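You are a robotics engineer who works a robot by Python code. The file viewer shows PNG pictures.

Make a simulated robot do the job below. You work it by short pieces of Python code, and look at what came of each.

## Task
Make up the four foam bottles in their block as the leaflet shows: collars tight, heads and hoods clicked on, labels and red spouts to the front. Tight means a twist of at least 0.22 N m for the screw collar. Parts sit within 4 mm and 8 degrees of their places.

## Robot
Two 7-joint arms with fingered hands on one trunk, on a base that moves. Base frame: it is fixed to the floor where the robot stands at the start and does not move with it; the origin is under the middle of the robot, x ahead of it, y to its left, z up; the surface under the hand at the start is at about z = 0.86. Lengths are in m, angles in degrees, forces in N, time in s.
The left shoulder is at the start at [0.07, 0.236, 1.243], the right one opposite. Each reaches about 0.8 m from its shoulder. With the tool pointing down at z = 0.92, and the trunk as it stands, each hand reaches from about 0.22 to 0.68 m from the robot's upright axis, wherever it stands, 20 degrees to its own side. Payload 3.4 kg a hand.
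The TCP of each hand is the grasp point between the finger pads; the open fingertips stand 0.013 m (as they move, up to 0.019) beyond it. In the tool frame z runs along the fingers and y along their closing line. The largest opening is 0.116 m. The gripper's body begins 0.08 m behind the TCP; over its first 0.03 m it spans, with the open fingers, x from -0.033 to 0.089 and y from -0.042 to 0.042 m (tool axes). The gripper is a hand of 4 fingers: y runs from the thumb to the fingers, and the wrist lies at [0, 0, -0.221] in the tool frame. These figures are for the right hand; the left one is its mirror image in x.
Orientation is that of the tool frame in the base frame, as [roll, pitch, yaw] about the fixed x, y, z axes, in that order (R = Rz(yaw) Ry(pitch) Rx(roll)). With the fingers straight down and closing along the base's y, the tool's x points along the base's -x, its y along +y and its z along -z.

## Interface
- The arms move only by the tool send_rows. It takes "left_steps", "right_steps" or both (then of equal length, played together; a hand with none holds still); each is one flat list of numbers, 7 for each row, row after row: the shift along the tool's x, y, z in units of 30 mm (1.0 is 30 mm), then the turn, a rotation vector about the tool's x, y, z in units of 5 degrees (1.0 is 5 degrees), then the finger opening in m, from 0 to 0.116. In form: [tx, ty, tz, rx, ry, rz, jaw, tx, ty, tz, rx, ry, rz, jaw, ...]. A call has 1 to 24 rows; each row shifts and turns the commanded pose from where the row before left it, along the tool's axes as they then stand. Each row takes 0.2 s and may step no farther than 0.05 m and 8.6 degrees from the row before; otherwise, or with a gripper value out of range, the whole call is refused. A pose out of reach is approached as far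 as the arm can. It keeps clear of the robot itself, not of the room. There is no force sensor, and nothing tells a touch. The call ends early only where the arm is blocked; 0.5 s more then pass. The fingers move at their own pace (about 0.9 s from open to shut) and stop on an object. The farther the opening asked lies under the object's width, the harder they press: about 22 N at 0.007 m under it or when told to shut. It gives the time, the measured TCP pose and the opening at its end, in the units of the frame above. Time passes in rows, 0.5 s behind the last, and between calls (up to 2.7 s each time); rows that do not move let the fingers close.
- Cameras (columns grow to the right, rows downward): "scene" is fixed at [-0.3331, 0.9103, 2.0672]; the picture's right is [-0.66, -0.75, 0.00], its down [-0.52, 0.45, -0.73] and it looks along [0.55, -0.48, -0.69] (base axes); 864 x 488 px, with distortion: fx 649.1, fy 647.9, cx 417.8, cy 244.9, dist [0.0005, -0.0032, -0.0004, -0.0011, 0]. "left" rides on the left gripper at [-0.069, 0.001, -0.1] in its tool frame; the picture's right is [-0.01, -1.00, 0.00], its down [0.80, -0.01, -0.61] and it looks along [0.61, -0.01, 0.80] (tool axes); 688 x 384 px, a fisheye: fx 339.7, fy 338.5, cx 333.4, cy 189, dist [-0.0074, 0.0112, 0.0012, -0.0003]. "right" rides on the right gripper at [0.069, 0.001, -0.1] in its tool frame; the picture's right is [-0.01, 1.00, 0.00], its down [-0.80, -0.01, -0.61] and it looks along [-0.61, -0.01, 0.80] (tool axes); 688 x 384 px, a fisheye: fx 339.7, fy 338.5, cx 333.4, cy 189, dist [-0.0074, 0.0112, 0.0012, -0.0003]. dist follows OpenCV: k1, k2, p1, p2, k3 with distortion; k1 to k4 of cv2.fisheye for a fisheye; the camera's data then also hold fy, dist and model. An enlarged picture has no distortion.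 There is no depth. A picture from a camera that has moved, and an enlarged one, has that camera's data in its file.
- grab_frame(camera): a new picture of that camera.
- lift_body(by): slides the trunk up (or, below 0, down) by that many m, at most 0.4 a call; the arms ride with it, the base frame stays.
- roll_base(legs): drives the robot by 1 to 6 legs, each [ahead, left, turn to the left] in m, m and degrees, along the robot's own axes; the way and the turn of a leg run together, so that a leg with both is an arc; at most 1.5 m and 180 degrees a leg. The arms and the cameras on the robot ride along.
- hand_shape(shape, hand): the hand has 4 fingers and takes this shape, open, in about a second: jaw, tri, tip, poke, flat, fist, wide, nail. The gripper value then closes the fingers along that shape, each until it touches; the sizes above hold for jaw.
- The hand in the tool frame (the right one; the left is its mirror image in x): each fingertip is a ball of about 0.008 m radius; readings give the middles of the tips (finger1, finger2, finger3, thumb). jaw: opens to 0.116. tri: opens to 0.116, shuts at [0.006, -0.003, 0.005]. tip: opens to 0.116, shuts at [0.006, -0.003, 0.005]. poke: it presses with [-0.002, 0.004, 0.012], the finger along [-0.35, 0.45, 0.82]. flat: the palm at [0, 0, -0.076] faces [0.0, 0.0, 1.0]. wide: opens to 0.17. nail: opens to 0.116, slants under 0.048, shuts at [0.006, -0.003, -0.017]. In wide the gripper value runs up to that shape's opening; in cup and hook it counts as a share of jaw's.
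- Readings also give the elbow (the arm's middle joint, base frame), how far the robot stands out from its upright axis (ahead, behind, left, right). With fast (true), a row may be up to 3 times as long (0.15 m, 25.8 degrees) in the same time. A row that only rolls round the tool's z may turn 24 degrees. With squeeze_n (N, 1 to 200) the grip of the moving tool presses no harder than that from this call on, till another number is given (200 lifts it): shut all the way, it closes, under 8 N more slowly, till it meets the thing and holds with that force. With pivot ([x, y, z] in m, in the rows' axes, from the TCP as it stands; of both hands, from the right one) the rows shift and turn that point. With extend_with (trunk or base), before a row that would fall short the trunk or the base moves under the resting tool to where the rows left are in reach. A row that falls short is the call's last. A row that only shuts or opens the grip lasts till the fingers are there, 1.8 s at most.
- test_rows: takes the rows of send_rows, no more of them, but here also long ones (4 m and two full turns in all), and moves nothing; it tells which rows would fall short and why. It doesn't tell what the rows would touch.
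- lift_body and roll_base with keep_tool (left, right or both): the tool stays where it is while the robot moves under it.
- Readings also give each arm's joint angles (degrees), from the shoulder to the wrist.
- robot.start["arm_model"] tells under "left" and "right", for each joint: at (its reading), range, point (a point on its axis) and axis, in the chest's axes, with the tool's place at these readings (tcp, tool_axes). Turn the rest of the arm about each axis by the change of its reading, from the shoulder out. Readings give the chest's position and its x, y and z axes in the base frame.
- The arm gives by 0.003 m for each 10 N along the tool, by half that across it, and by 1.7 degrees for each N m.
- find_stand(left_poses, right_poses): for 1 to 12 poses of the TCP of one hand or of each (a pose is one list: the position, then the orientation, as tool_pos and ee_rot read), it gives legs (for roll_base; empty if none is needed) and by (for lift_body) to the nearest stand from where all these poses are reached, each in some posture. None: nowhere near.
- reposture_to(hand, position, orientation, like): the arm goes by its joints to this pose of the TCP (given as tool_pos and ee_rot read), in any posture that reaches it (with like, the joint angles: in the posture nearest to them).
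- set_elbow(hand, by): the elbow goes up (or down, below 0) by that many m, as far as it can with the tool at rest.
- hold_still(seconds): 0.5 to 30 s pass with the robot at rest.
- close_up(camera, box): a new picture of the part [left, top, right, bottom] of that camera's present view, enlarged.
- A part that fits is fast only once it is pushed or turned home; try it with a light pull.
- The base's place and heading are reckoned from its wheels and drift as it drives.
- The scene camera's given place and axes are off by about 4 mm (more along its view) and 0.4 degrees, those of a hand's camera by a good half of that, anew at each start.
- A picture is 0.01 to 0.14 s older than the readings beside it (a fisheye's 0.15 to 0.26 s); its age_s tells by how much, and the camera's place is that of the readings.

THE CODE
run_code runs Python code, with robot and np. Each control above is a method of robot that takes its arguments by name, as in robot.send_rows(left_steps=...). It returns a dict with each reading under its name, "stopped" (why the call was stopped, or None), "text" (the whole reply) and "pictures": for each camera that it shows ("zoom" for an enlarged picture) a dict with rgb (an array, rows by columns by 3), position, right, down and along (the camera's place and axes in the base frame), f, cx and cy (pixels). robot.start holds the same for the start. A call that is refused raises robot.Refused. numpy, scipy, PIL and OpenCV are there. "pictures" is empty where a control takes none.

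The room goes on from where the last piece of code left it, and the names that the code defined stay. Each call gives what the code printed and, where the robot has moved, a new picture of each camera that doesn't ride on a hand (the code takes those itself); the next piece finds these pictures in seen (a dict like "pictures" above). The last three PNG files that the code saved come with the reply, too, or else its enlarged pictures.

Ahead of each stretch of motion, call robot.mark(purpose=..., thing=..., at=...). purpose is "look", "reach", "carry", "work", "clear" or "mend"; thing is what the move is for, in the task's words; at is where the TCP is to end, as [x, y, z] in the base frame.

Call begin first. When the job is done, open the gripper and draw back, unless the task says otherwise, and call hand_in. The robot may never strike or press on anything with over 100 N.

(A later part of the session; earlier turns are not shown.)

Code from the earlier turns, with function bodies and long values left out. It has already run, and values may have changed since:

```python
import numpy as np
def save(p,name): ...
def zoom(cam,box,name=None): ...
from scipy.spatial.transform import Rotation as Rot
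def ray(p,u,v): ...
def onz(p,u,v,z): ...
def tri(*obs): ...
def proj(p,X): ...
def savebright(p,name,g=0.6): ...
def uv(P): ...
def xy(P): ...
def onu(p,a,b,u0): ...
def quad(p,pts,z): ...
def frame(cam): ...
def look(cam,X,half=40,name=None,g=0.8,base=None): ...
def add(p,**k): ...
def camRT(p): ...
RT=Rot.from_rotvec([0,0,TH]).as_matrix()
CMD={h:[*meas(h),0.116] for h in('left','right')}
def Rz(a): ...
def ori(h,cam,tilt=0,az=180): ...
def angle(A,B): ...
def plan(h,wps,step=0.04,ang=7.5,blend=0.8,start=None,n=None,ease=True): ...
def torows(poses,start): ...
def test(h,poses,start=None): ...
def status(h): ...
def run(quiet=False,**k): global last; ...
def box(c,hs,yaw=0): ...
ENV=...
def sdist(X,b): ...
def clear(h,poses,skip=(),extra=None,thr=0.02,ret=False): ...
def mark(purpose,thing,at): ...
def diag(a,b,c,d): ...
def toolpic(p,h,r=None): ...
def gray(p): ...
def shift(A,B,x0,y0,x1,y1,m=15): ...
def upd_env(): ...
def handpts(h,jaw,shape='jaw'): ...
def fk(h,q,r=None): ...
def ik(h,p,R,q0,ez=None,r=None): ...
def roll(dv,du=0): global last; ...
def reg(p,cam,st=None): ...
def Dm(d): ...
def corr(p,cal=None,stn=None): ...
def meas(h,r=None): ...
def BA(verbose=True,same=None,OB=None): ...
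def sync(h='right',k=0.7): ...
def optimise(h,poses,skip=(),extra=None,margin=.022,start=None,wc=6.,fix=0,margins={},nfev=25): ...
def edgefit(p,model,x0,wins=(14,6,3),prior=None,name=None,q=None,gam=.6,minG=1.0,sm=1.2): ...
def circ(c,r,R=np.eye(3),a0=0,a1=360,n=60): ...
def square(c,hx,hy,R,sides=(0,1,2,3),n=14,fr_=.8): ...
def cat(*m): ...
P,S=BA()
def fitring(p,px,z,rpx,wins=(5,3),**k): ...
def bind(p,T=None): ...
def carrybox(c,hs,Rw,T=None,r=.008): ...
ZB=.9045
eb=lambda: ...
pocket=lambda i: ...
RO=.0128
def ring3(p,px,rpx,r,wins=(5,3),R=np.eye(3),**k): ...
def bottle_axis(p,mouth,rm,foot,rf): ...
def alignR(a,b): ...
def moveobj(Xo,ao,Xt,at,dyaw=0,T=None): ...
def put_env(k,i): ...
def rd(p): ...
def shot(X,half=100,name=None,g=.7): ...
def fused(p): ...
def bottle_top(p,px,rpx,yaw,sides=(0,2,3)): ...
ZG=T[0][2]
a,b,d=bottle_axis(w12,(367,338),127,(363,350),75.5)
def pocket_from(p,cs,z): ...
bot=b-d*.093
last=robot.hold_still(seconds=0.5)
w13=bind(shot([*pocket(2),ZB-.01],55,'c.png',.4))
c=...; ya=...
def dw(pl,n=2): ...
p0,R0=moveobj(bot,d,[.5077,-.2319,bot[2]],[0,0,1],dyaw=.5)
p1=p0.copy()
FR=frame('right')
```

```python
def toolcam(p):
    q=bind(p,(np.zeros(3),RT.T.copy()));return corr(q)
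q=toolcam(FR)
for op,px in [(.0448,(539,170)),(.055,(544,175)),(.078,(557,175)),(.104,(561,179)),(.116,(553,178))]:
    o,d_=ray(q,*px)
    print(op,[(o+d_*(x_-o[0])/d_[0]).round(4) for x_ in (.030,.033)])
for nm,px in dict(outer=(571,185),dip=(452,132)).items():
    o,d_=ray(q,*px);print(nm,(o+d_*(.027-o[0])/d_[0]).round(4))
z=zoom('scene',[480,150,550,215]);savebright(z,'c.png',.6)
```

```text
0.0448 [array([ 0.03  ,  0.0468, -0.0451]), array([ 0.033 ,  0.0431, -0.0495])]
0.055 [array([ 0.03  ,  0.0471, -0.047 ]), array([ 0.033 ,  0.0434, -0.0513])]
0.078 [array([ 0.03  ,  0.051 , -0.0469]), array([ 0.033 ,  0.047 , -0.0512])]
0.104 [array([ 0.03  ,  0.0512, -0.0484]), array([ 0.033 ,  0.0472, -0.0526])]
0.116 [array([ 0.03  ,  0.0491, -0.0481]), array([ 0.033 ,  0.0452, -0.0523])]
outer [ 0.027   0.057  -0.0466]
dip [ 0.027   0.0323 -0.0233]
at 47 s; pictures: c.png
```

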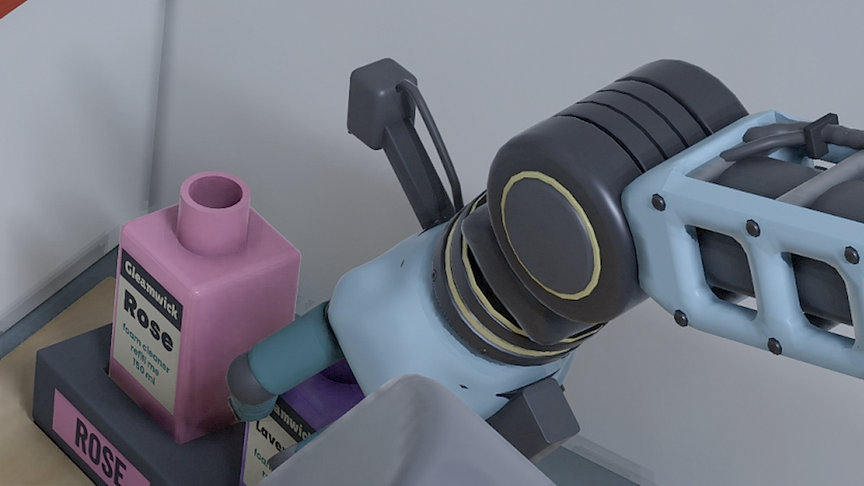

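```python
def handpts(h,jaw,shape='jaw'):
    L=[];m=1 if h=='right' else -1
    for sx in(-1,1):
        for sy in(-1,1):
            b=np.array([sx*.019,sy*.028,-.085]);t=np.array([sx*.019,sy*(jaw/2+.008),.005]);kn=np.array([sx*.019,sy*(0.045+jaw*0.11),-.045])
            for a in np.linspace(0,1,4): L.append([*(b+(kn-b)*a),.0125])
            for a in np.linspace(0.25,1,4): L.append([*(kn+(t-kn)*a),.0125-.0035*a])
    for x in(-.019,0,.019):
        for y in(-.028,0,.028):
            for z in(-.09,-.11): L.append([x,y,z,.014])
    for z in(-.135,-.155,-.175,-.195): L.append([0,0,z,.031])
    L+=[[m*.05,0,-.1,.012],[m*.075,0,-.103,.017],[-m*.032,0,-.14,.017],[0,0,-.221,.046]]
    return np.array(L)
put_env('purple',1)
YE=uv(P['yellow']);YEY=39.5;tilt=22
Rp=ori('right',YEY,tilt,YEY+180);gp=np.array([YE[0],YE[1],.947])-Rp@[0,0,.005];pre=gp-Rp@[0,0,.06]
c=list(CMD['right']);o=(c[0],c[1],.072)
pl=plan('right',[(o[0]-o[1]@[0,0,.08],None,None,.035),([.43,-.1,1.06],ori('right',-10,25,175),None),([.46,.3,1.06],ori('right',25,20,205),.076),([.56,.43,1.03],Rp,None),(pre,Rp,None,.03)],start=o,step=.046,blend=1.5)
pl=[o]+optimise('right',pl,start=o,fix=2,margins={'purple':.009});clear('right',pl+[(gp,Rp,.072)],thr=.025);print(len(pl),test('right',pl+[(gp,Rp,.072)]))
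```

```text
max step 0.044 4.3 rows 21
clear: {'block': (0.0238, 0, [-0.019, -0.044, 0.005]), 'yellow': (0.0096, 22, [0.019, -0.044, 0.005]), 'yellowN': (0.0231, 22, [0.019, -0.046, -0.008]), 'purple': (0.0087, 0, [-0.019, -0.044, 0.005]), 'purpleN': (0.0202, 2, [0.019, 0.044, 0.005])}
22 every row is in reach
right fingertips at the last pose, as now bent (base frame): [[0.573, 0.554, 0.955], [0.549, 0.528, 0.94], [0.504, 0.569, 0.94], [0.528, 0.594, 0.955]]
at 47 s; pictures: scene
```

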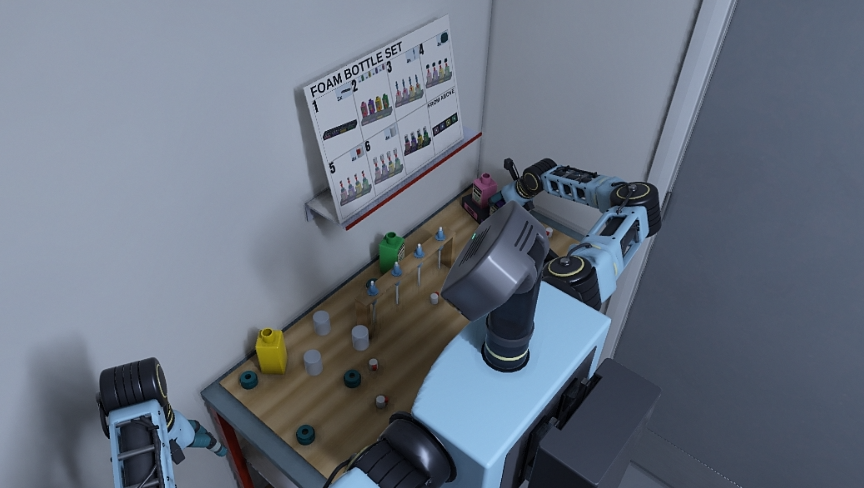

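```python
mark('reach','yellow bottle',gp)
run(right=dw(pl))
FR=frame('right');savebright(FR,'a.png',.6)
w14=shot([*YE[:2],.975],100,'b.png')
```

```text
right t 53.4 pos [0.5935 0.4683 1.0075] err mm [-1.9  2.2  0.2] rot err [0.   0.   0.39] open 0.0747 
  q [79.0, 13.8, -81.0, 78.6, 69.0, -73.9, 115.0] elbow [0.368 0.15  1.2  ] chest z 1.2475 stopped None
at 53 s; pictures: scene, a.png, b.png
```

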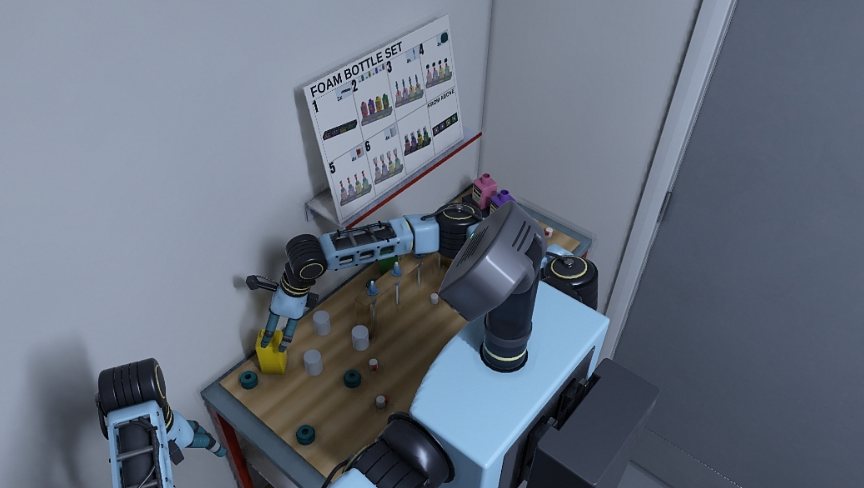

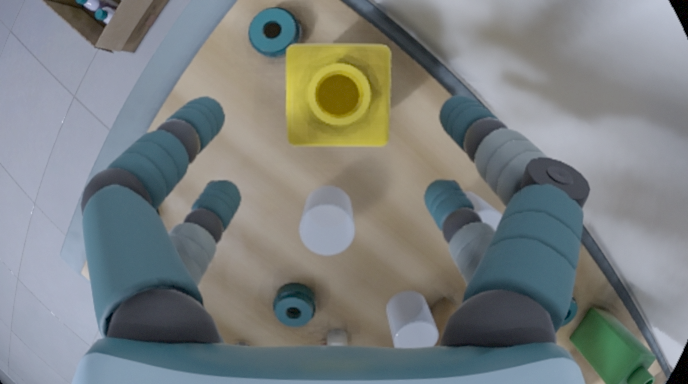

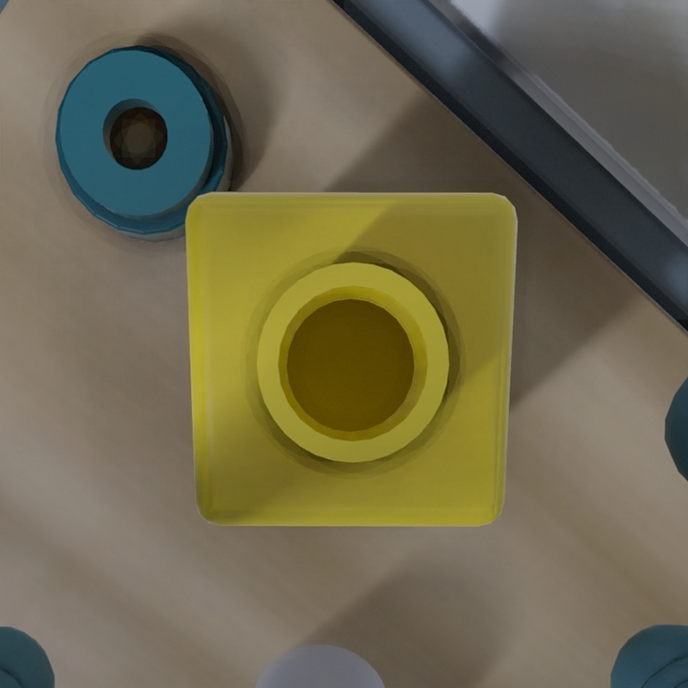

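```python
a,b,d=bottle_axis(w14,(353,362),97.5,(350,365),65)
print('collC',uv(onz(corr(w14),135,134,.892)))
a,YEY=bottle_top(bind(w14),(353,362),97.5,39.5,sides=(0,1,2,3))
Rp=ori('right',YEY,tilt,YEY+180);gp=np.array([a[0],a[1],a[2]-.039])-Rp@[0,0,.005]
pl=plan('right',[(gp,Rp,.072,.025)]);clear('right',pl,thr=.02)
run(right=pl+[(gp,Rp,.072),(gp,Rp,0.0)],squeeze_n=15);print(last['right_fingertips'])
FR=frame('right');w15=bind(shot(a-[0,0,.012],130,'b.png',.7))
```

```text
mouth [0.6163 0.4818 0.9866] (0.11, 1.0) foot [0.6163 0.4818 0.9622] (0.14, 1.0) axis [ 0.0017 -0.0014  1.    ]
collC [0.6244 0.5468 0.892 ]
mouth [0.6174 0.48   0.985 ] (0.07, 1.0) half 0.024917753633506998 yaw 39.194617287335085 (0.22, 0.95)
clear: {'yellow': (0.0062, 3, [0.019, -0.044, 0.005])}
right t 56.4 pos [0.614  0.4799 0.949 ] err mm [-2.   1.1 -1.6] rot err [ 0.19 -0.23  0.2 ] open 0.0448 
  q [75.2, 8.1, -84.7, 67.2, 67.2, -66.2, 111.7] elbow [0.368 0.178 1.178] chest z 1.2455 stopped None
[[0.0187, 0.0309, 0.0044], [-0.0182, 0.0309, 0.005], [-0.0192, -0.0301, 0.0055], [0.0194, -0.0285, 0.004]]
at 56 s; pictures: scene, b.png
```

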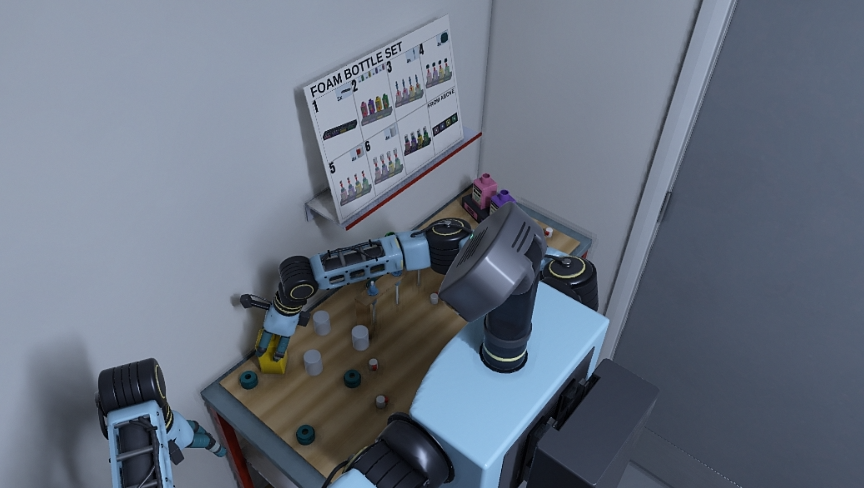

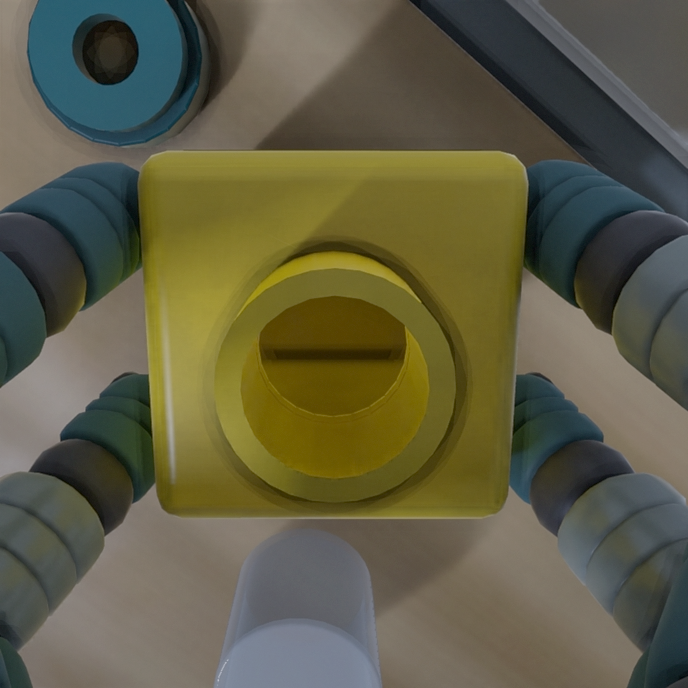

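```python
def bottle_pose(p,px,rpx,yaw):
    a,qa=ring3(p,px,rpx,RO)
    x,ql=edgefit(p,lambda x:square([x[0],x[1],a[2]-.0229],x[2],x[3],Rz(x[4]*1000)),[*a[:2],.0248,.0248,yaw/1000],wins=(10,4,3))
    s=np.array([x[0],x[1],a[2]-.0229]);d=(a-s)/np.linalg.norm(a-s);print('mouth',a,qa,'shoulder',x,ql,'axis',d)
    return a,d,x[4]*1000
a,d,YEY=bottle_pose(w15,(335,385),118,39.2)
T=CMD['right'];ZG=T[0][2];del ENV['yellow'],ENV['yellowN']
bot=a-d*.1174;ex=carrybox([*bot[:2],bot[2]+.048],[.025,.025,.048],Rz(YEY))
pp,R2=moveobj(bot,d,[.4275,-.2036,bot[2]+.040],[0,0,1],dyaw=-19.4+90-YEY)
pl=plan('right',[(T[0]+[-.005,-.003,.075],None,None,.03),([.46,.33,1.045],Rz(8)@T[1],None),([.42,-.05,1.03],R2,None),(pp+[0,.025,.022],R2,None,.035),(pp,R2,None,.015)],step=.045,blend=1.2)
pl=optimise('right',pl,extra=ex,fix=1,margins={'table':.003,'block':.004,'purple':.01});clear('right',pl,extra=ex,thr=.025);print(test('right',pl+[(pp-[0,0,.035],R2,0)]))
```

```text
mouth [0.6193 0.4792 0.9871] (0.15, 0.98) shoulder [0.6191 0.4794 0.0249 0.0248 0.0388] (0.32, 0.89) axis [ 0.0067 -0.0076  0.9999]
max step 0.045 2.8 rows 23
clear: {'table': (0.014, 0, [-0.044, 0.02, 0.064]), 'rack': (0.0216, 8, [0.0, 0.02, 0.058]), 'legL': (0.022, 8, [-0.008, 0.02, 0.078]), 'block': (0.0026, 22, [-0.044, -0.019, 0.064]), 'collC': (0.0133, 0, [-0.008, -0.019, 0.078])}
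every row is in reach
right fingertips at the last pose, as now bent (base frame): [[0.484, -0.132, 0.958], [0.478, -0.166, 0.943], [0.418, -0.155, 0.942], [0.425, -0.121, 0.958]]
at 56 s; pictures: scene
```

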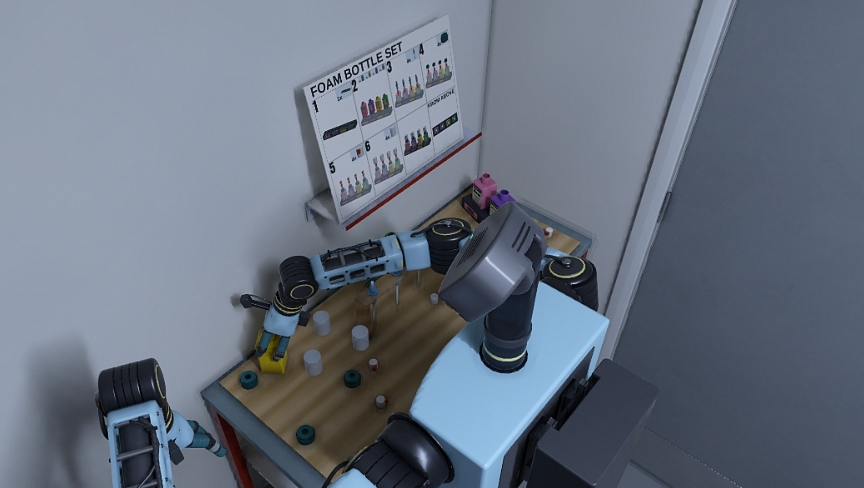

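```python
mark('carry','yellow bottle',pp-[0,0,.034])
run(right=dw(pl,1))
FR=frame('right');savebright(FR,'a.png',.6)
w16=bind(shot([*pocket(3),ZB],80,'b.png',.4));w17=bind(shot([*pocket(1),.93],110,'c.png',.5))
```

```text
right t 62.2 pos [ 0.4251 -0.206   0.9883] err mm [-0.2 -0.2 -2.3] rot err [-0.07 -0.15  0.03] open 0.0439 
  q [67.6, 80.4, -73.4, 43.1, 112.6, -90.2, -20.0] elbow [ 0.172 -0.077  1.228] chest z 1.2482 stopped None
at 62 s; pictures: scene, a.png, b.png, c.png
```

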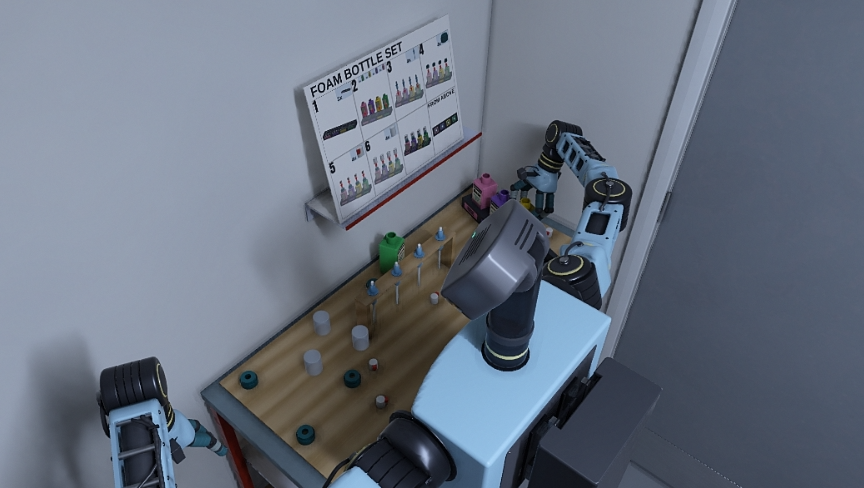

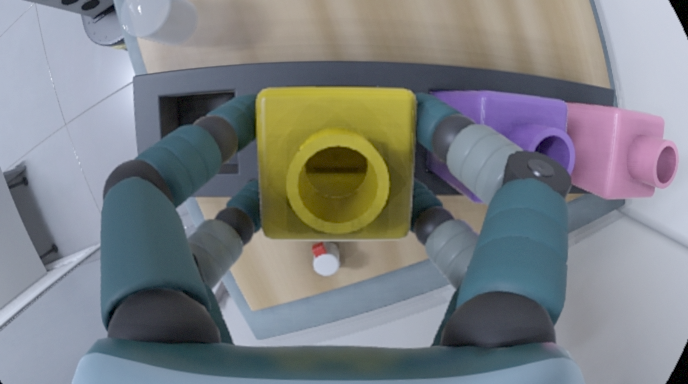

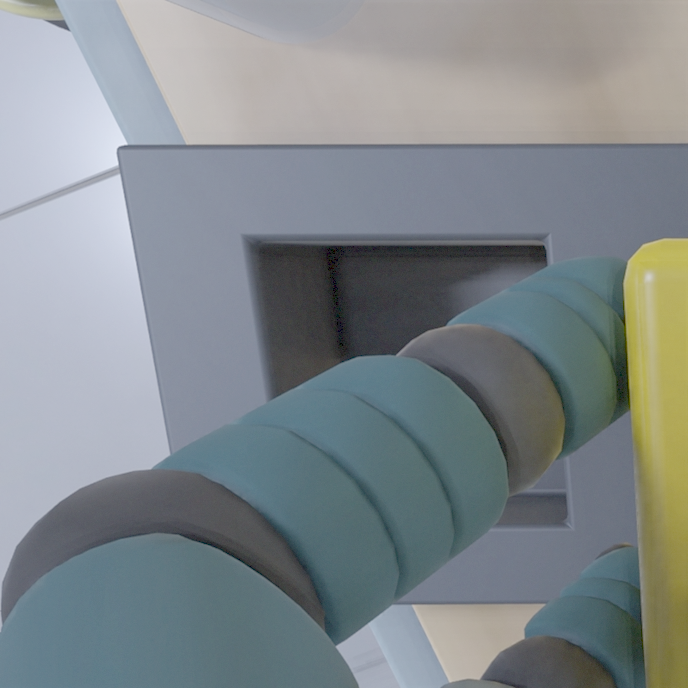

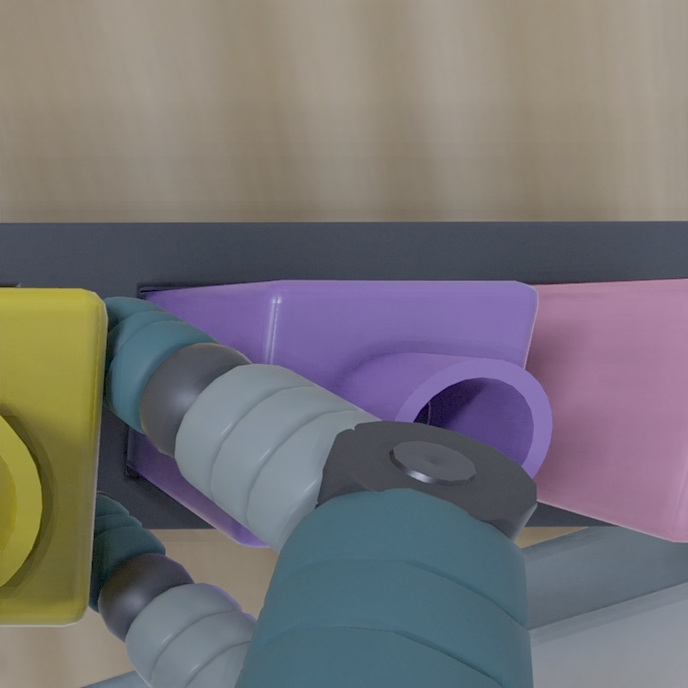

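```python
w18=bind(shot(CMD['right'][0]+[0,0,.025],130,'b.png',.7))
for z_ in (ZB,.902):
    Q=np.array([uv(onz(corr(p_),*k,z_)) for p_,k in [(w16,(552,233)),(w16,(575,529)),(w17,(136,283)),(w17,(124,479)),(w16,(241,234)),(w16,(117,149)),(w17,(680,223))]])
    print(z_,Q[:4].mean(0),'size',np.linalg.norm(Q[0]-Q[1]),np.linalg.norm(Q[2]-Q[3]),np.linalg.norm(Q[0]-Q[4]),'pitch',np.linalg.norm(Q[4]-Q[2])/2,'yaw',np.degrees(np.arctan2(*(Q[2]-Q[4])[1::-1])),np.degrees(np.arctan2(*(Q[6]-Q[5])[1::-1])))
px=proj(corr(w18),xy(pp+R2@T[1].T@(a-T[0])))[0];print(px)
a,d,yb=bottle_pose(w18,px,118,70.6);bot=a-d*.1174;print('foot',bot)
```

```text
0.9045 [ 0.4279 -0.2016  0.9045] size 0.05416031869848369 0.053589937317264184 0.0553361004758731 pitch 0.08575309006649207 yaw -19.16983172874319 -19.070537230731652
0.902 [ 0.4278 -0.2018  0.902 ] size 0.05482452511671116 0.054247148743893636 0.05601472634032506 pitch 0.0868047410569911 yaw -19.16983172874319 -19.070537230731652
[366.8231 363.4585]
mouth [ 0.4279 -0.2036  1.0273] (0.17, 0.93) shoulder [ 0.4279 -0.2036  0.0248  0.0248  0.0705] (0.19, 0.89) axis [ 0.0011 -0.0011  1.    ]
foot [ 0.4278 -0.2035  0.9099]
at 62 s; pictures: b.png
```

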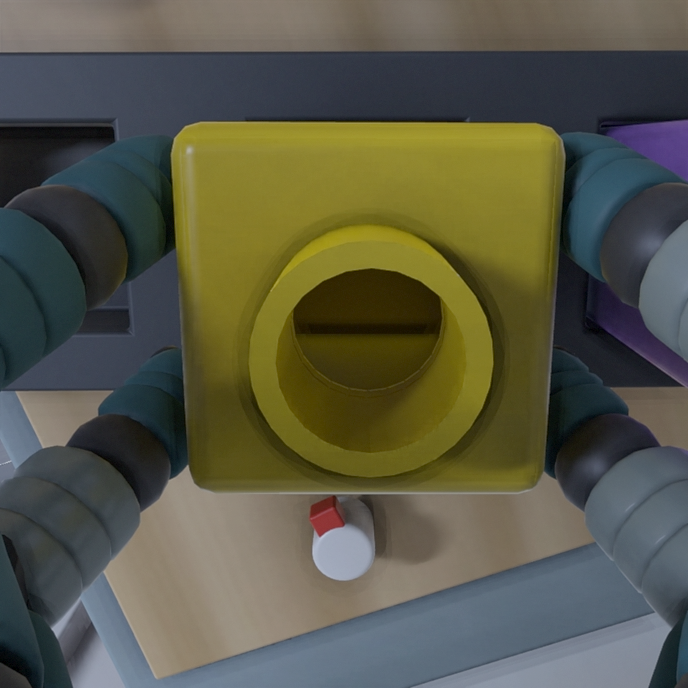

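```python
p0,R0=moveobj(bot,d,[.4279,-.2017,bot[2]],[0,0,1],dyaw=.3)
p1=p0.copy();p1[2]=ZG+.0058
run(right=[(p0-[0,0,.001],R0,0.),(p0-[0,0,.004],R0,0.)]+plan('right',[(p1,None,None,.007)],start=(p0-[0,0,.004],R0,0.),ease=False))
FR=frame('right');savebright(FR,'a.png',.6)
# plan the green bottle
put_env('yellow',2)
GR=uv(P['green']);GRY=16.8
for tilt in (26,29,32,35):
  for zg in (.945,.953):
    R=ori('right',GRY,tilt,GRY+180);pos=np.array([GR[0],GR[1],zg])-R@[0,0,.005]
    b_=clear('right',[(pos-R@[0,0,k],R,.072) for k in (0,.02,.04,.06)],ret=True);print(tilt,zg,{k:v[:2] for k,v in b_.items() if v[0]<.025 and k[:5]!='green'})
```

```text
right t 64.0 pos [ 0.427  -0.2053  0.9571] err mm [ 1.7 -1.4  0.7] rot err [ 0.11 -0.03  0.27] open 0.0439 
  q [63.2, 77.6, -73.8, 39.3, 115.2, -87.0, -23.4] elbow [ 0.182 -0.072  1.215] chest z 1.2484 stopped None
26 0.945 {'shelf': (-0.0065, 0), 'leaflet': (0.0226, 0), 'rack': (0.0084, 1), 'pump2': (0.011, 2)}
26 0.953 {'shelf': (-0.0092, 0), 'leaflet': (0.0193, 0), 'rack': (0.0134, 1), 'pump2': (0.0146, 1)}
29 0.945 {'shelf': (0.005, 0), 'rack': (0.0049, 1), 'pump1': (0.0243, 0), 'pump2': (0.0058, 2)}
29 0.953 {'shelf': (0.002, 0), 'rack': (0.0097, 1), 'pump2': (0.0095, 2)}
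32 0.945 {'shelf': (0.0164, 0), 'rack': (0.0014, 1), 'pump1': (0.0186, 0), 'pump2': (0.0011, 2)}
32 0.953 {'shelf': (0.0128, 3), 'rack': (0.006, 1), 'pump1': (0.0222, 1), 'pump2': (0.0041, 2)}
35 0.945 {'shelf': (0.0224, 3), 'rack': (-0.0018, 1), 'pump1': (0.0132, 0), 'pump2': (-0.0045, 0)}
35 0.953 {'shelf': (0.0144, 3), 'rack': (0.0023, 1), 'pump1': (0.0163, 0), 'pump2': (-0.0012, 2)}
at 64 s; pictures: scene, a.png
```

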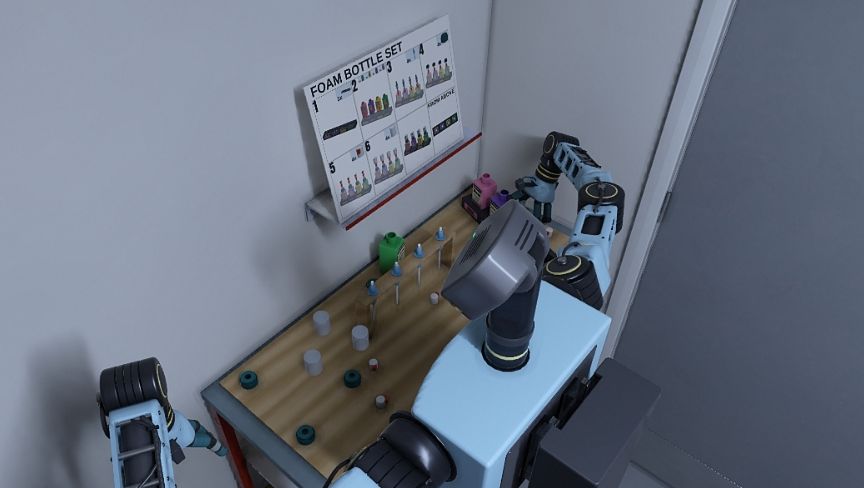

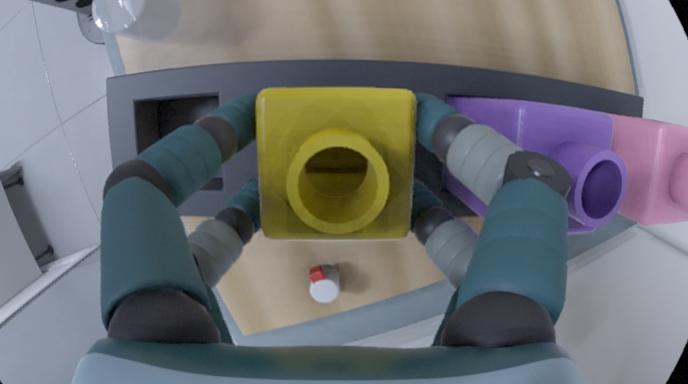

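```python
_hp=handpts;HAX=None
def handpts(h,jaw,shape='jaw'):
    L=_hp(h,jaw)
    if HAX is not None: L=np.vstack([L[:-1],[[*(np.array([0,0,-.221])+k*np.array(HAX)),.034] for k in(-.022,0,.022)]])
    return L
tilt=28.5;Rp=ori('right',GRY,tilt,GRY+180);gp=np.array([GR[0],GR[1],.950])-Rp@[0,0,.005];pre=gp-Rp@[0,0,.055]
q,pts,e=ik('right',gp,Rp,[80,60,-90,80,80,-50,100],1.21);HAX=Rp.T@fk('right',q)[3][5];print(q.round(0),HAX,pts[3])
c=list(CMD['right']);o=(c[0],c[1],.066)
pl=plan('right',[(o[0]-o[1]@[0,0,.07],None,None,.035),([.45,-.13,1.05],ori('right',45,25,225),.072),([.53,-.06,1.025],Rp,None),([.59,-.02,1.012],Rp,None,.03),([.595,.05,1.012],Rp,None,.025),(pre,Rp,None,.015)],start=o,step=.04,blend=1.)
pl=[o]+optimise('right',pl,start=o,fix=2,margins={'yellow':.006,'purple':.006},margin=.018,nfev=40);clear('right',pl,thr=.025);clear('right',[(gp-Rp@[0,0,k],Rp,.072) for k in (0,.02,.04,.055)],thr=.025);print(len(pl),test('right',pl+[(gp,Rp,.072)]))
```

```text
[ 74.  65. -86.  89.  78. -51. 101.] [0.1827 0.9831 0.0001] [ 0.2395 -0.048   1.21  ]
max step 0.032 8.7 rows 18
clear: {'shelf': (0.0154, 11, [0.075, 0.0, -0.103]), 'rack': (0.0121, 18, [-0.019, -0.046, -0.008]), 'legR': (0.0238, 11, [-0.019, -0.044, 0.005]), 'green': (0.0198, 17, [-0.019, -0.044, 0.005]), 'greenN': (0.0178, 16, [-0.019, -0.044, 0.005]), 'pump1': (0.0162, 12, [-0.019, -0.048, -0.02]), 'pump2': (0.0116, 18, [-0.019, -0.053, -0.045]), 'purple': (0.0032, 0, [-0.019, 0.047, -0.02]), 'purpleN': (0.0103, 0, [0.019, 0.052, -0.045]), 'yellow': (0.0069, 0, [0.019, 0.041, 0.005]), 'yellowN': (0.0187, 1, [0.019, 0.041, 0.005])}
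clear: {'shelf': (0.0034, 0, [0.004, 0.022, -0.221]), 'rack': (0.0083, 1, [-0.019, -0.053, -0.045]), 'green': (0.0099, 0, [0.019, -0.044, 0.005]), 'greenN': (0.0219, 1, [0.019, -0.044, 0.005]), 'pump2': (0.0087, 2, [-0.019, -0.045, -0.058])}
19 every row is in reach
right fingertips at the last pose, as now bent (base frame): [[0.633, 0.149, 0.96], [0.603, 0.135, 0.941], [0.577, 0.189, 0.941], [0.608, 0.203, 0.96]]
at 64 s; pictures: scene
```

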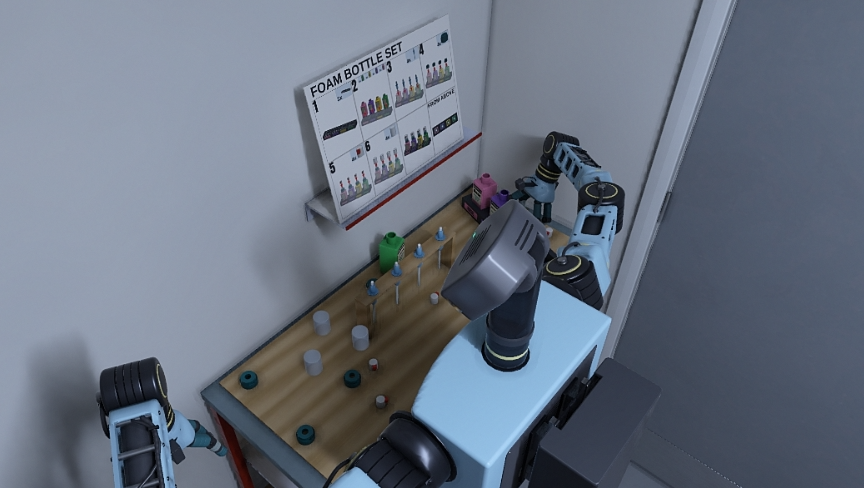

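```python
tilt=29.5;GA=11.;Rp=ori('right',GA,tilt,GA+180);gp=np.array([GR[0],GR[1],.950])-Rp@[0,0,.005];pre=gp-Rp@[0,0,.055]
q,pts,e=ik('right',gp,Rp,[80,60,-90,80,80,-50,100],1.21);HAX=Rp.T@fk('right',q)[3][5]
pl=plan('right',[(o[0]-o[1]@[0,0,.07],None,None,.035),([.45,-.13,1.05],ori('right',42,25,222),.072),([.53,-.06,1.025],Rp,None),([.59,-.02,1.012],Rp,None,.03),([.595,.05,1.012],Rp,None,.025),(pre,Rp,None,.015)],start=o,step=.04,blend=1.,ang=6.5)
pl=[o]+optimise('right',pl,start=o,fix=2,margins={'yellow':.006,'purple':.006},margin=.018,nfev=40);clear('right',pl,thr=.02);clear('right',[(gp-Rp@[0,0,k],Rp,.072) for k in (0,.02,.04,.055)],thr=.025);print(len(pl),test('right',pl+[(gp,Rp,.072)]))
```

```text
max step 0.032 7.7 rows 20
clear: {'shelf': (0.0154, 13, [0.075, 0.0, -0.103]), 'rack': (0.0139, 20, [-0.019, -0.046, -0.008]), 'greenN': (0.0177, 18, [0.019, -0.044, 0.005]), 'pump1': (0.0161, 14, [-0.019, -0.048, -0.02]), 'pump2': (0.0162, 20, [-0.019, -0.045, -0.058]), 'purple': (0.0032, 0, [-0.019, 0.047, -0.02]), 'purpleN': (0.0103, 0, [0.019, 0.052, -0.045]), 'yellow': (0.0069, 0, [0.019, 0.041, 0.005]), 'yellowN': (0.0187, 1, [0.019, 0.041, 0.005])}
clear: {'shelf': (0.0081, 0, [0.008, 0.021, -0.221]), 'rack': (0.0102, 1, [-0.019, -0.053, -0.045]), 'green': (0.008, 0, [0.019, -0.044, 0.005]), 'greenN': (0.021, 1, [0.019, -0.044, 0.005]), 'pump1': (0.0234, 3, [-0.019, 0.045, -0.058]), 'pump2': (0.0108, 0, [-0.019, -0.028, -0.11])}
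21 every row is in reach
right fingertips at the last pose, as now bent (base frame): [[0.631, 0.146, 0.96], [0.599, 0.135, 0.941], [0.58, 0.192, 0.941], [0.611, 0.203, 0.96]]
at 64 s; pictures: scene
```

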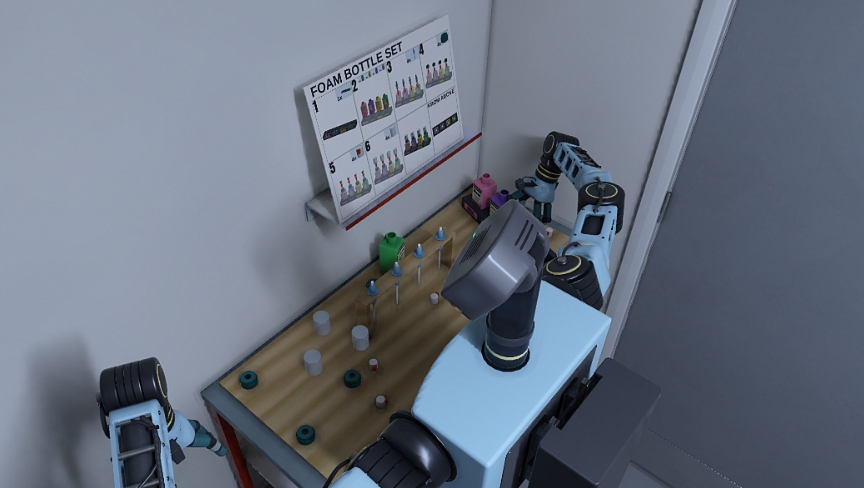

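```python
pl=[(p_,R_,.062 if i<3 else j_) for i,(p_,R_,j_) in enumerate(pl)]
mark('reach','green bottle',gp)
run(right=dw(pl))
FR=frame('right');savebright(FR,'a.png',.6)
w19=shot([*GR[:2],.975],100,'b.png')
z=zoom('scene',[350,170,490,300]);savebright(z,'c.png',.6)
```

```text
right t 69.7 pos [0.5953 0.0786 1.0002] err mm [ 0.3  0.8 -2. ] rot err [ 0.19 -0.06  0.09] open 0.0689 
  q [74.8, 72.6, -81.5, 101.4, 74.0, -56.9, 111.5] elbow [ 0.207 -0.064  1.221] chest z 1.247 stopped None
at 70 s; pictures: scene, a.png, b.png, c.png
```

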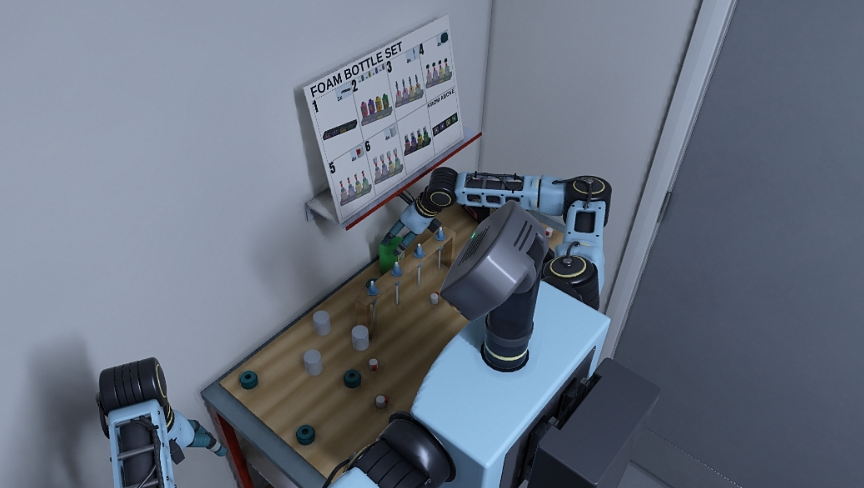

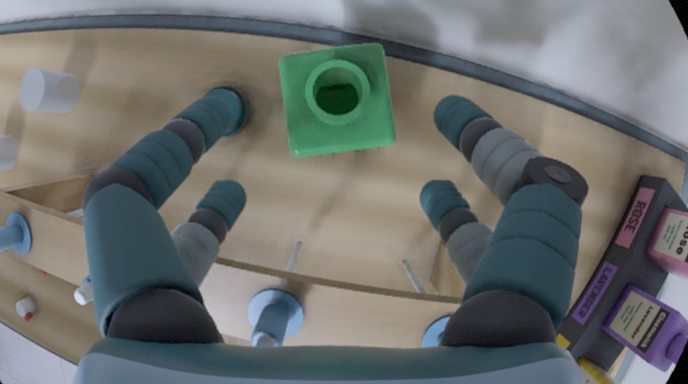

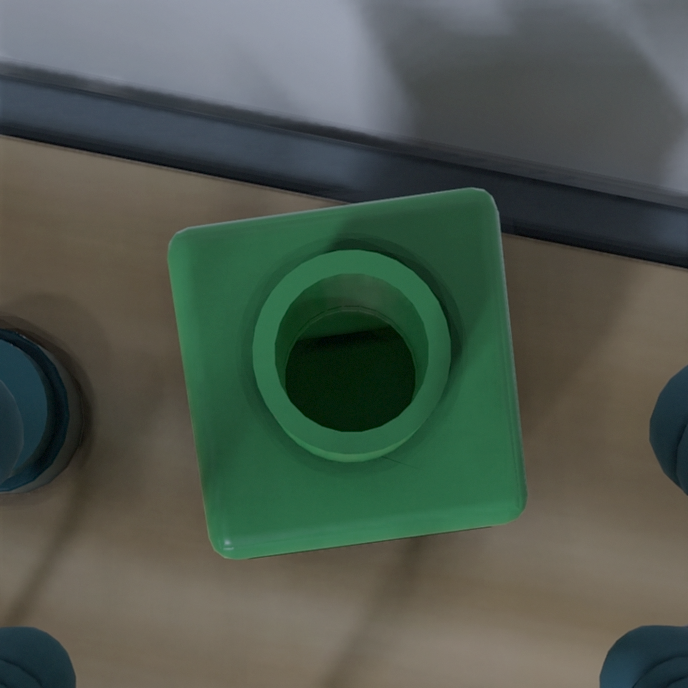

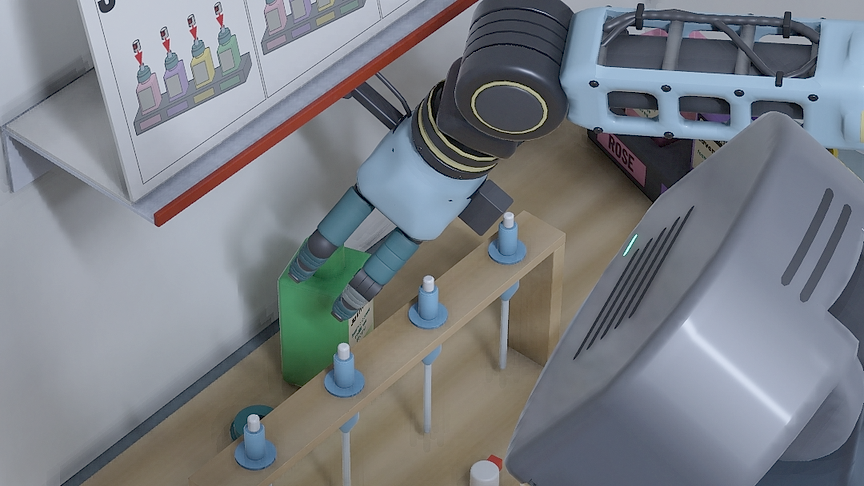

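```python
a,GRY=bottle_top(bind(w19),(352,351),100,17.5,sides=(0,1,2,3))
print('pump2 flange',uv(onz(corr(bind(FR)),276,315,.991)),uv(P['pump2']))
gp=np.array([a[0],a[1],.951])-Rp@[0,0,.005]
pl=plan('right',[(gp,Rp,.076,.02)]);clear('right',pl,thr=.015)
run(right=pl+[(gp,Rp,.076),(gp,Rp,0.0)],squeeze_n=15);print(last['right_fingertips'])
FR=frame('right');w20=bind(shot(a-[0,0,.012],130,'b.png',.7));savebright(FR,'a.png',.6)
```

```text
mouth [0.6244 0.0809 0.9878] (0.19, 0.9) half 0.024896540532695004 yaw 18.38033796060884 (0.81, 0.96)
pump2 flange [0.5262 0.0896 0.991 ] [0.5261 0.0927 1.0214]
clear: {'shelf': (0.0075, 3, [0.008, 0.021, -0.221]), 'rack': (0.0119, 1, [-0.019, -0.051, -0.032]), 'green': (0.0074, 3, [0.019, -0.046, 0.005]), 'pump2': (0.0094, 2, [-0.019, -0.028, -0.09])}
right t 72.6 pos [0.6212 0.0816 0.9539] err mm [-0.7  1.2 -1.5] rot err [ 0.28 -0.05  0.14] open 0.0458 
  q [75.1, 66.3, -87.9, 92.5, 73.3, -50.4, 110.7] elbow [ 0.236 -0.048  1.209] chest z 1.2448 stopped None
[[0.019, 0.0309, 0.0036], [-0.0191, 0.0315, 0.004], [-0.0188, -0.0287, 0.0044], [0.0188, -0.0295, 0.004]]
at 73 s; pictures: scene, b.png, a.png
```

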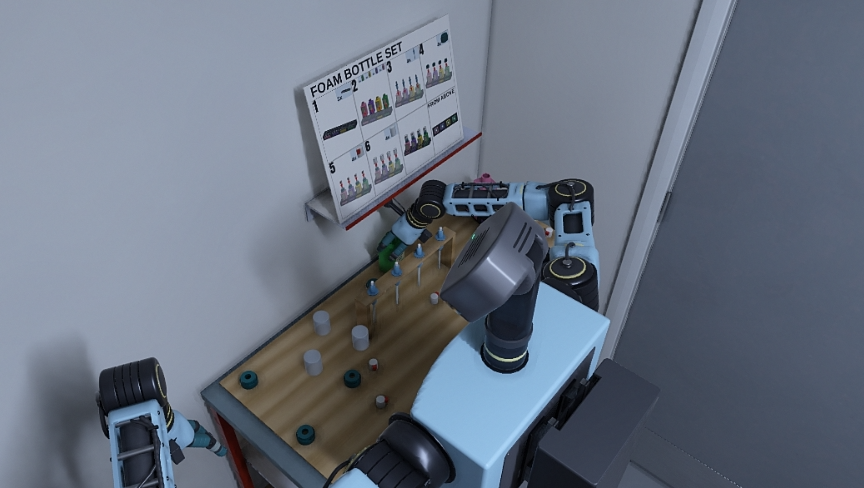

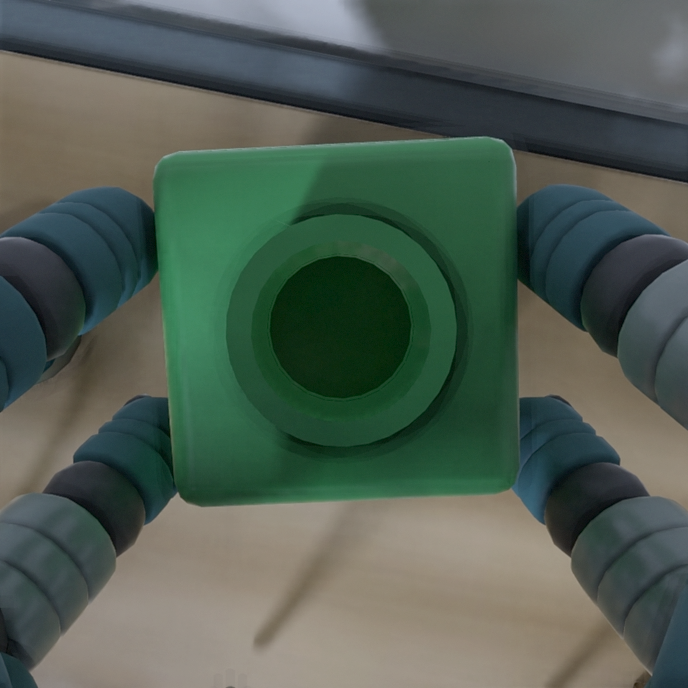

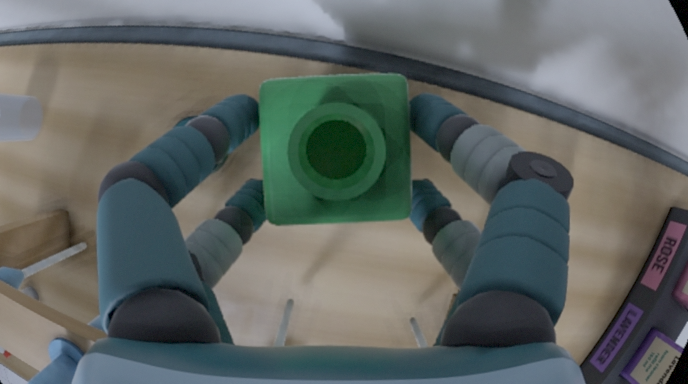

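```python
a,d,GRY=bottle_pose(w20,(341,330),116,13.5)
T=list(CMD['right']);ZG=T[0][2];del ENV['green'],ENV['greenN']
bot=a-d*.1174;ex=carrybox([*bot[:2],bot[2]+.048],[.025,.025,.048],Rz(GRY))
JAS=np.array([.4279,-.2017])-.0855*Rz(-19.15)[:2,0]
spin=-19.15+90+360-(GRY+180)
pp,R2=moveobj(bot,d,[*JAS,bot[2]+.040],[0,0,1],dyaw=spin);print('spin',spin)
pl1=plan('right',[(T[0]+[-.008,-.003,.018],None,None,.012),([.605,-.02,.985],None,None,.03),([.575,-.095,.995],None,None,.035),([.48,-.09,1.02],Rz(15)@T[1],None,.04),([.42,-.06,1.025],Rz(35)@T[1],None,.04)],blend=1.)
pl1=optimise('right',pl1,extra=ex,fix=1,margins={'table':.003},margin=.02);clear('right',pl1,extra=ex,thr=.025)
def hR(phi,untilt): return Rz(phi)@T[1]@Rot.from_rotvec([0,np.radians(untilt),0]).as_matrix()
sg=1 if (hR(0,10)[:,2]@[0,0,-1])>(T[1][:,2]@[0,0,-1]) else -1
pl2=plan('right',[([.375,-.05,1.025],hR(95,sg*6),None),([.35,-.08,1.025],hR(160,sg*14),None),(pp+[0,.04,.03],hR(215,sg*6),None),(pp+[0,.005,.012],R2,None,.02),(pp,R2,None,.012)],start=pl1[-1],ang=11,blend=1.5)
clear('right',pl2,extra=ex,thr=.025);print(len(pl1),len(pl2));print(test('right',pl1+pl2+[(pp-[0,0,.035],R2,0)]))
q=np.array(last['right_joint angles'])
for p_,R_,_ in (pl1+pl2)[::3]+[pl2[-1]]:
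    q,pts,e=ik('right',p_,R_,q,1.23);print(q.round(0),round(e,2))
```

```text
mouth [0.6286 0.0798 0.9873] (0.14, 0.97) shoulder [0.6287 0.0799 0.0248 0.0248 0.0134] (0.3, 0.91) axis [-0.0026 -0.0009  1.    ]
spin 237.49364409738723
max step 0.039 7.4 rows 14
clear: {'shelf': (0.0084, 0, [0.008, 0.021, -0.221]), 'table': (0.0047, 0, [-0.05, 0.022, 0.064]), 'rack': (0.0136, 0, [-0.019, -0.039, -0.058]), 'pump1': (0.0194, 5, [-0.019, -0.039, -0.058]), 'pump2': (0.0103, 0, [-0.019, -0.028, -0.09])}
clear: {'block': (0.003, 20, [-0.017, -0.018, 0.082]), 'hood4': (0.0171, 12, [-0.016, 0.02, 0.083])}
14 21
every row is in reach
right fingertips at the last pose, as now bent (base frame): [[0.337, -0.129, 0.965], [0.344, -0.097, 0.946], [0.403, -0.111, 0.945], [0.396, -0.143, 0.965]]
[  86.   66. -101.   92.   77.  -48.  112.] 0.0
[ 83.  74. -93.  92.  80. -47. 105.] 0.0
[ 79.  79. -87.  82.  95. -50.  83.] 0.0
[ 116.   96. -121.   91.  103.  -57.   60.] 0.0
[  99.  107. -102.  101.  110.  -68.   38.] 0.0
[ 101.  105. -102.   98.  113.  -78.   18.] 0.0
[ 109.   99. -109.   93.  111.  -93.   -9.] 0.0
[ 123.   96. -123.   93.  104. -103.  -36.] 0.0
[ 125.   95. -123.   97.   95. -107.  -65.] 0.0
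[ 130.   95. -129.  100.   85. -110.  -95.] 0.0
[ 123.   95. -124.  103.   73. -109. -126.] 0.0
[ 105.   99. -112.  107.   61.  -99. -148.] 0.0
[ 104.   99. -112.  107.   60.  -98. -149.] 0.0
at 73 s; pictures: scene
```

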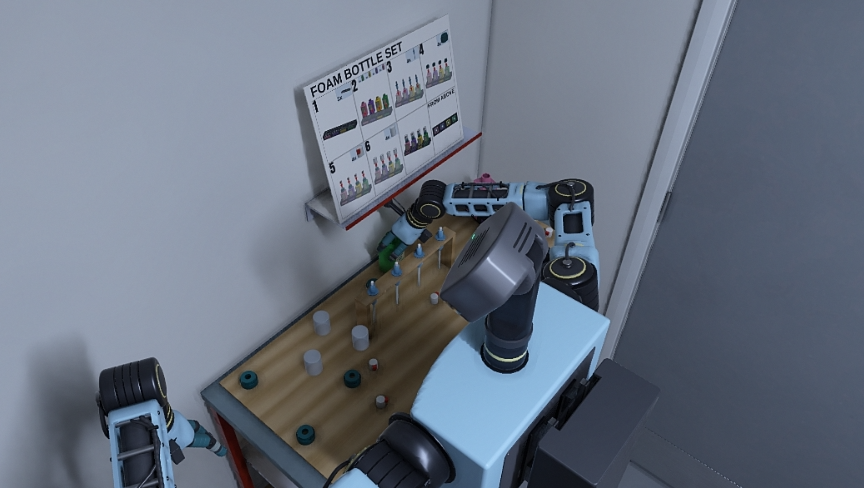

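```python
mark('carry','green bottle',pp-[0,0,.034]);HAX=None
run(right=pl1)
run(right=dw(pl2),fast=True)
FR=frame('right');savebright(FR,'a.png',.6)
w21=bind(shot(CMD['right'][0]+[0,0,.025],170,'b.png',.55))
```

```text
right t 76.3 pos [ 0.4215 -0.0605  1.0217] err mm [ 1.5 -0.5 -3.3] rot err [-0.05 -0.19  0.19] open 0.0449 
  q [75.5, 108.0, -84.6, 102.0, 118.3, -63.7, 30.0] elbow [ 0.047 -0.082  1.265] chest z 1.2467 stopped None
right t 81.0 pos [ 0.3497 -0.1698  0.9928] err mm [-1.6 -1.5 -2.6] rot err [-0.12 -0.17  0.2 ] open 0.0449 
  q [66.7, 99.0, -79.2, 107.5, 64.5, -92.8, -147.1] elbow [ 0.09  -0.086  1.252] chest z 1.2425 stopped None
at 81 s; pictures: scene, a.png, b.png
```

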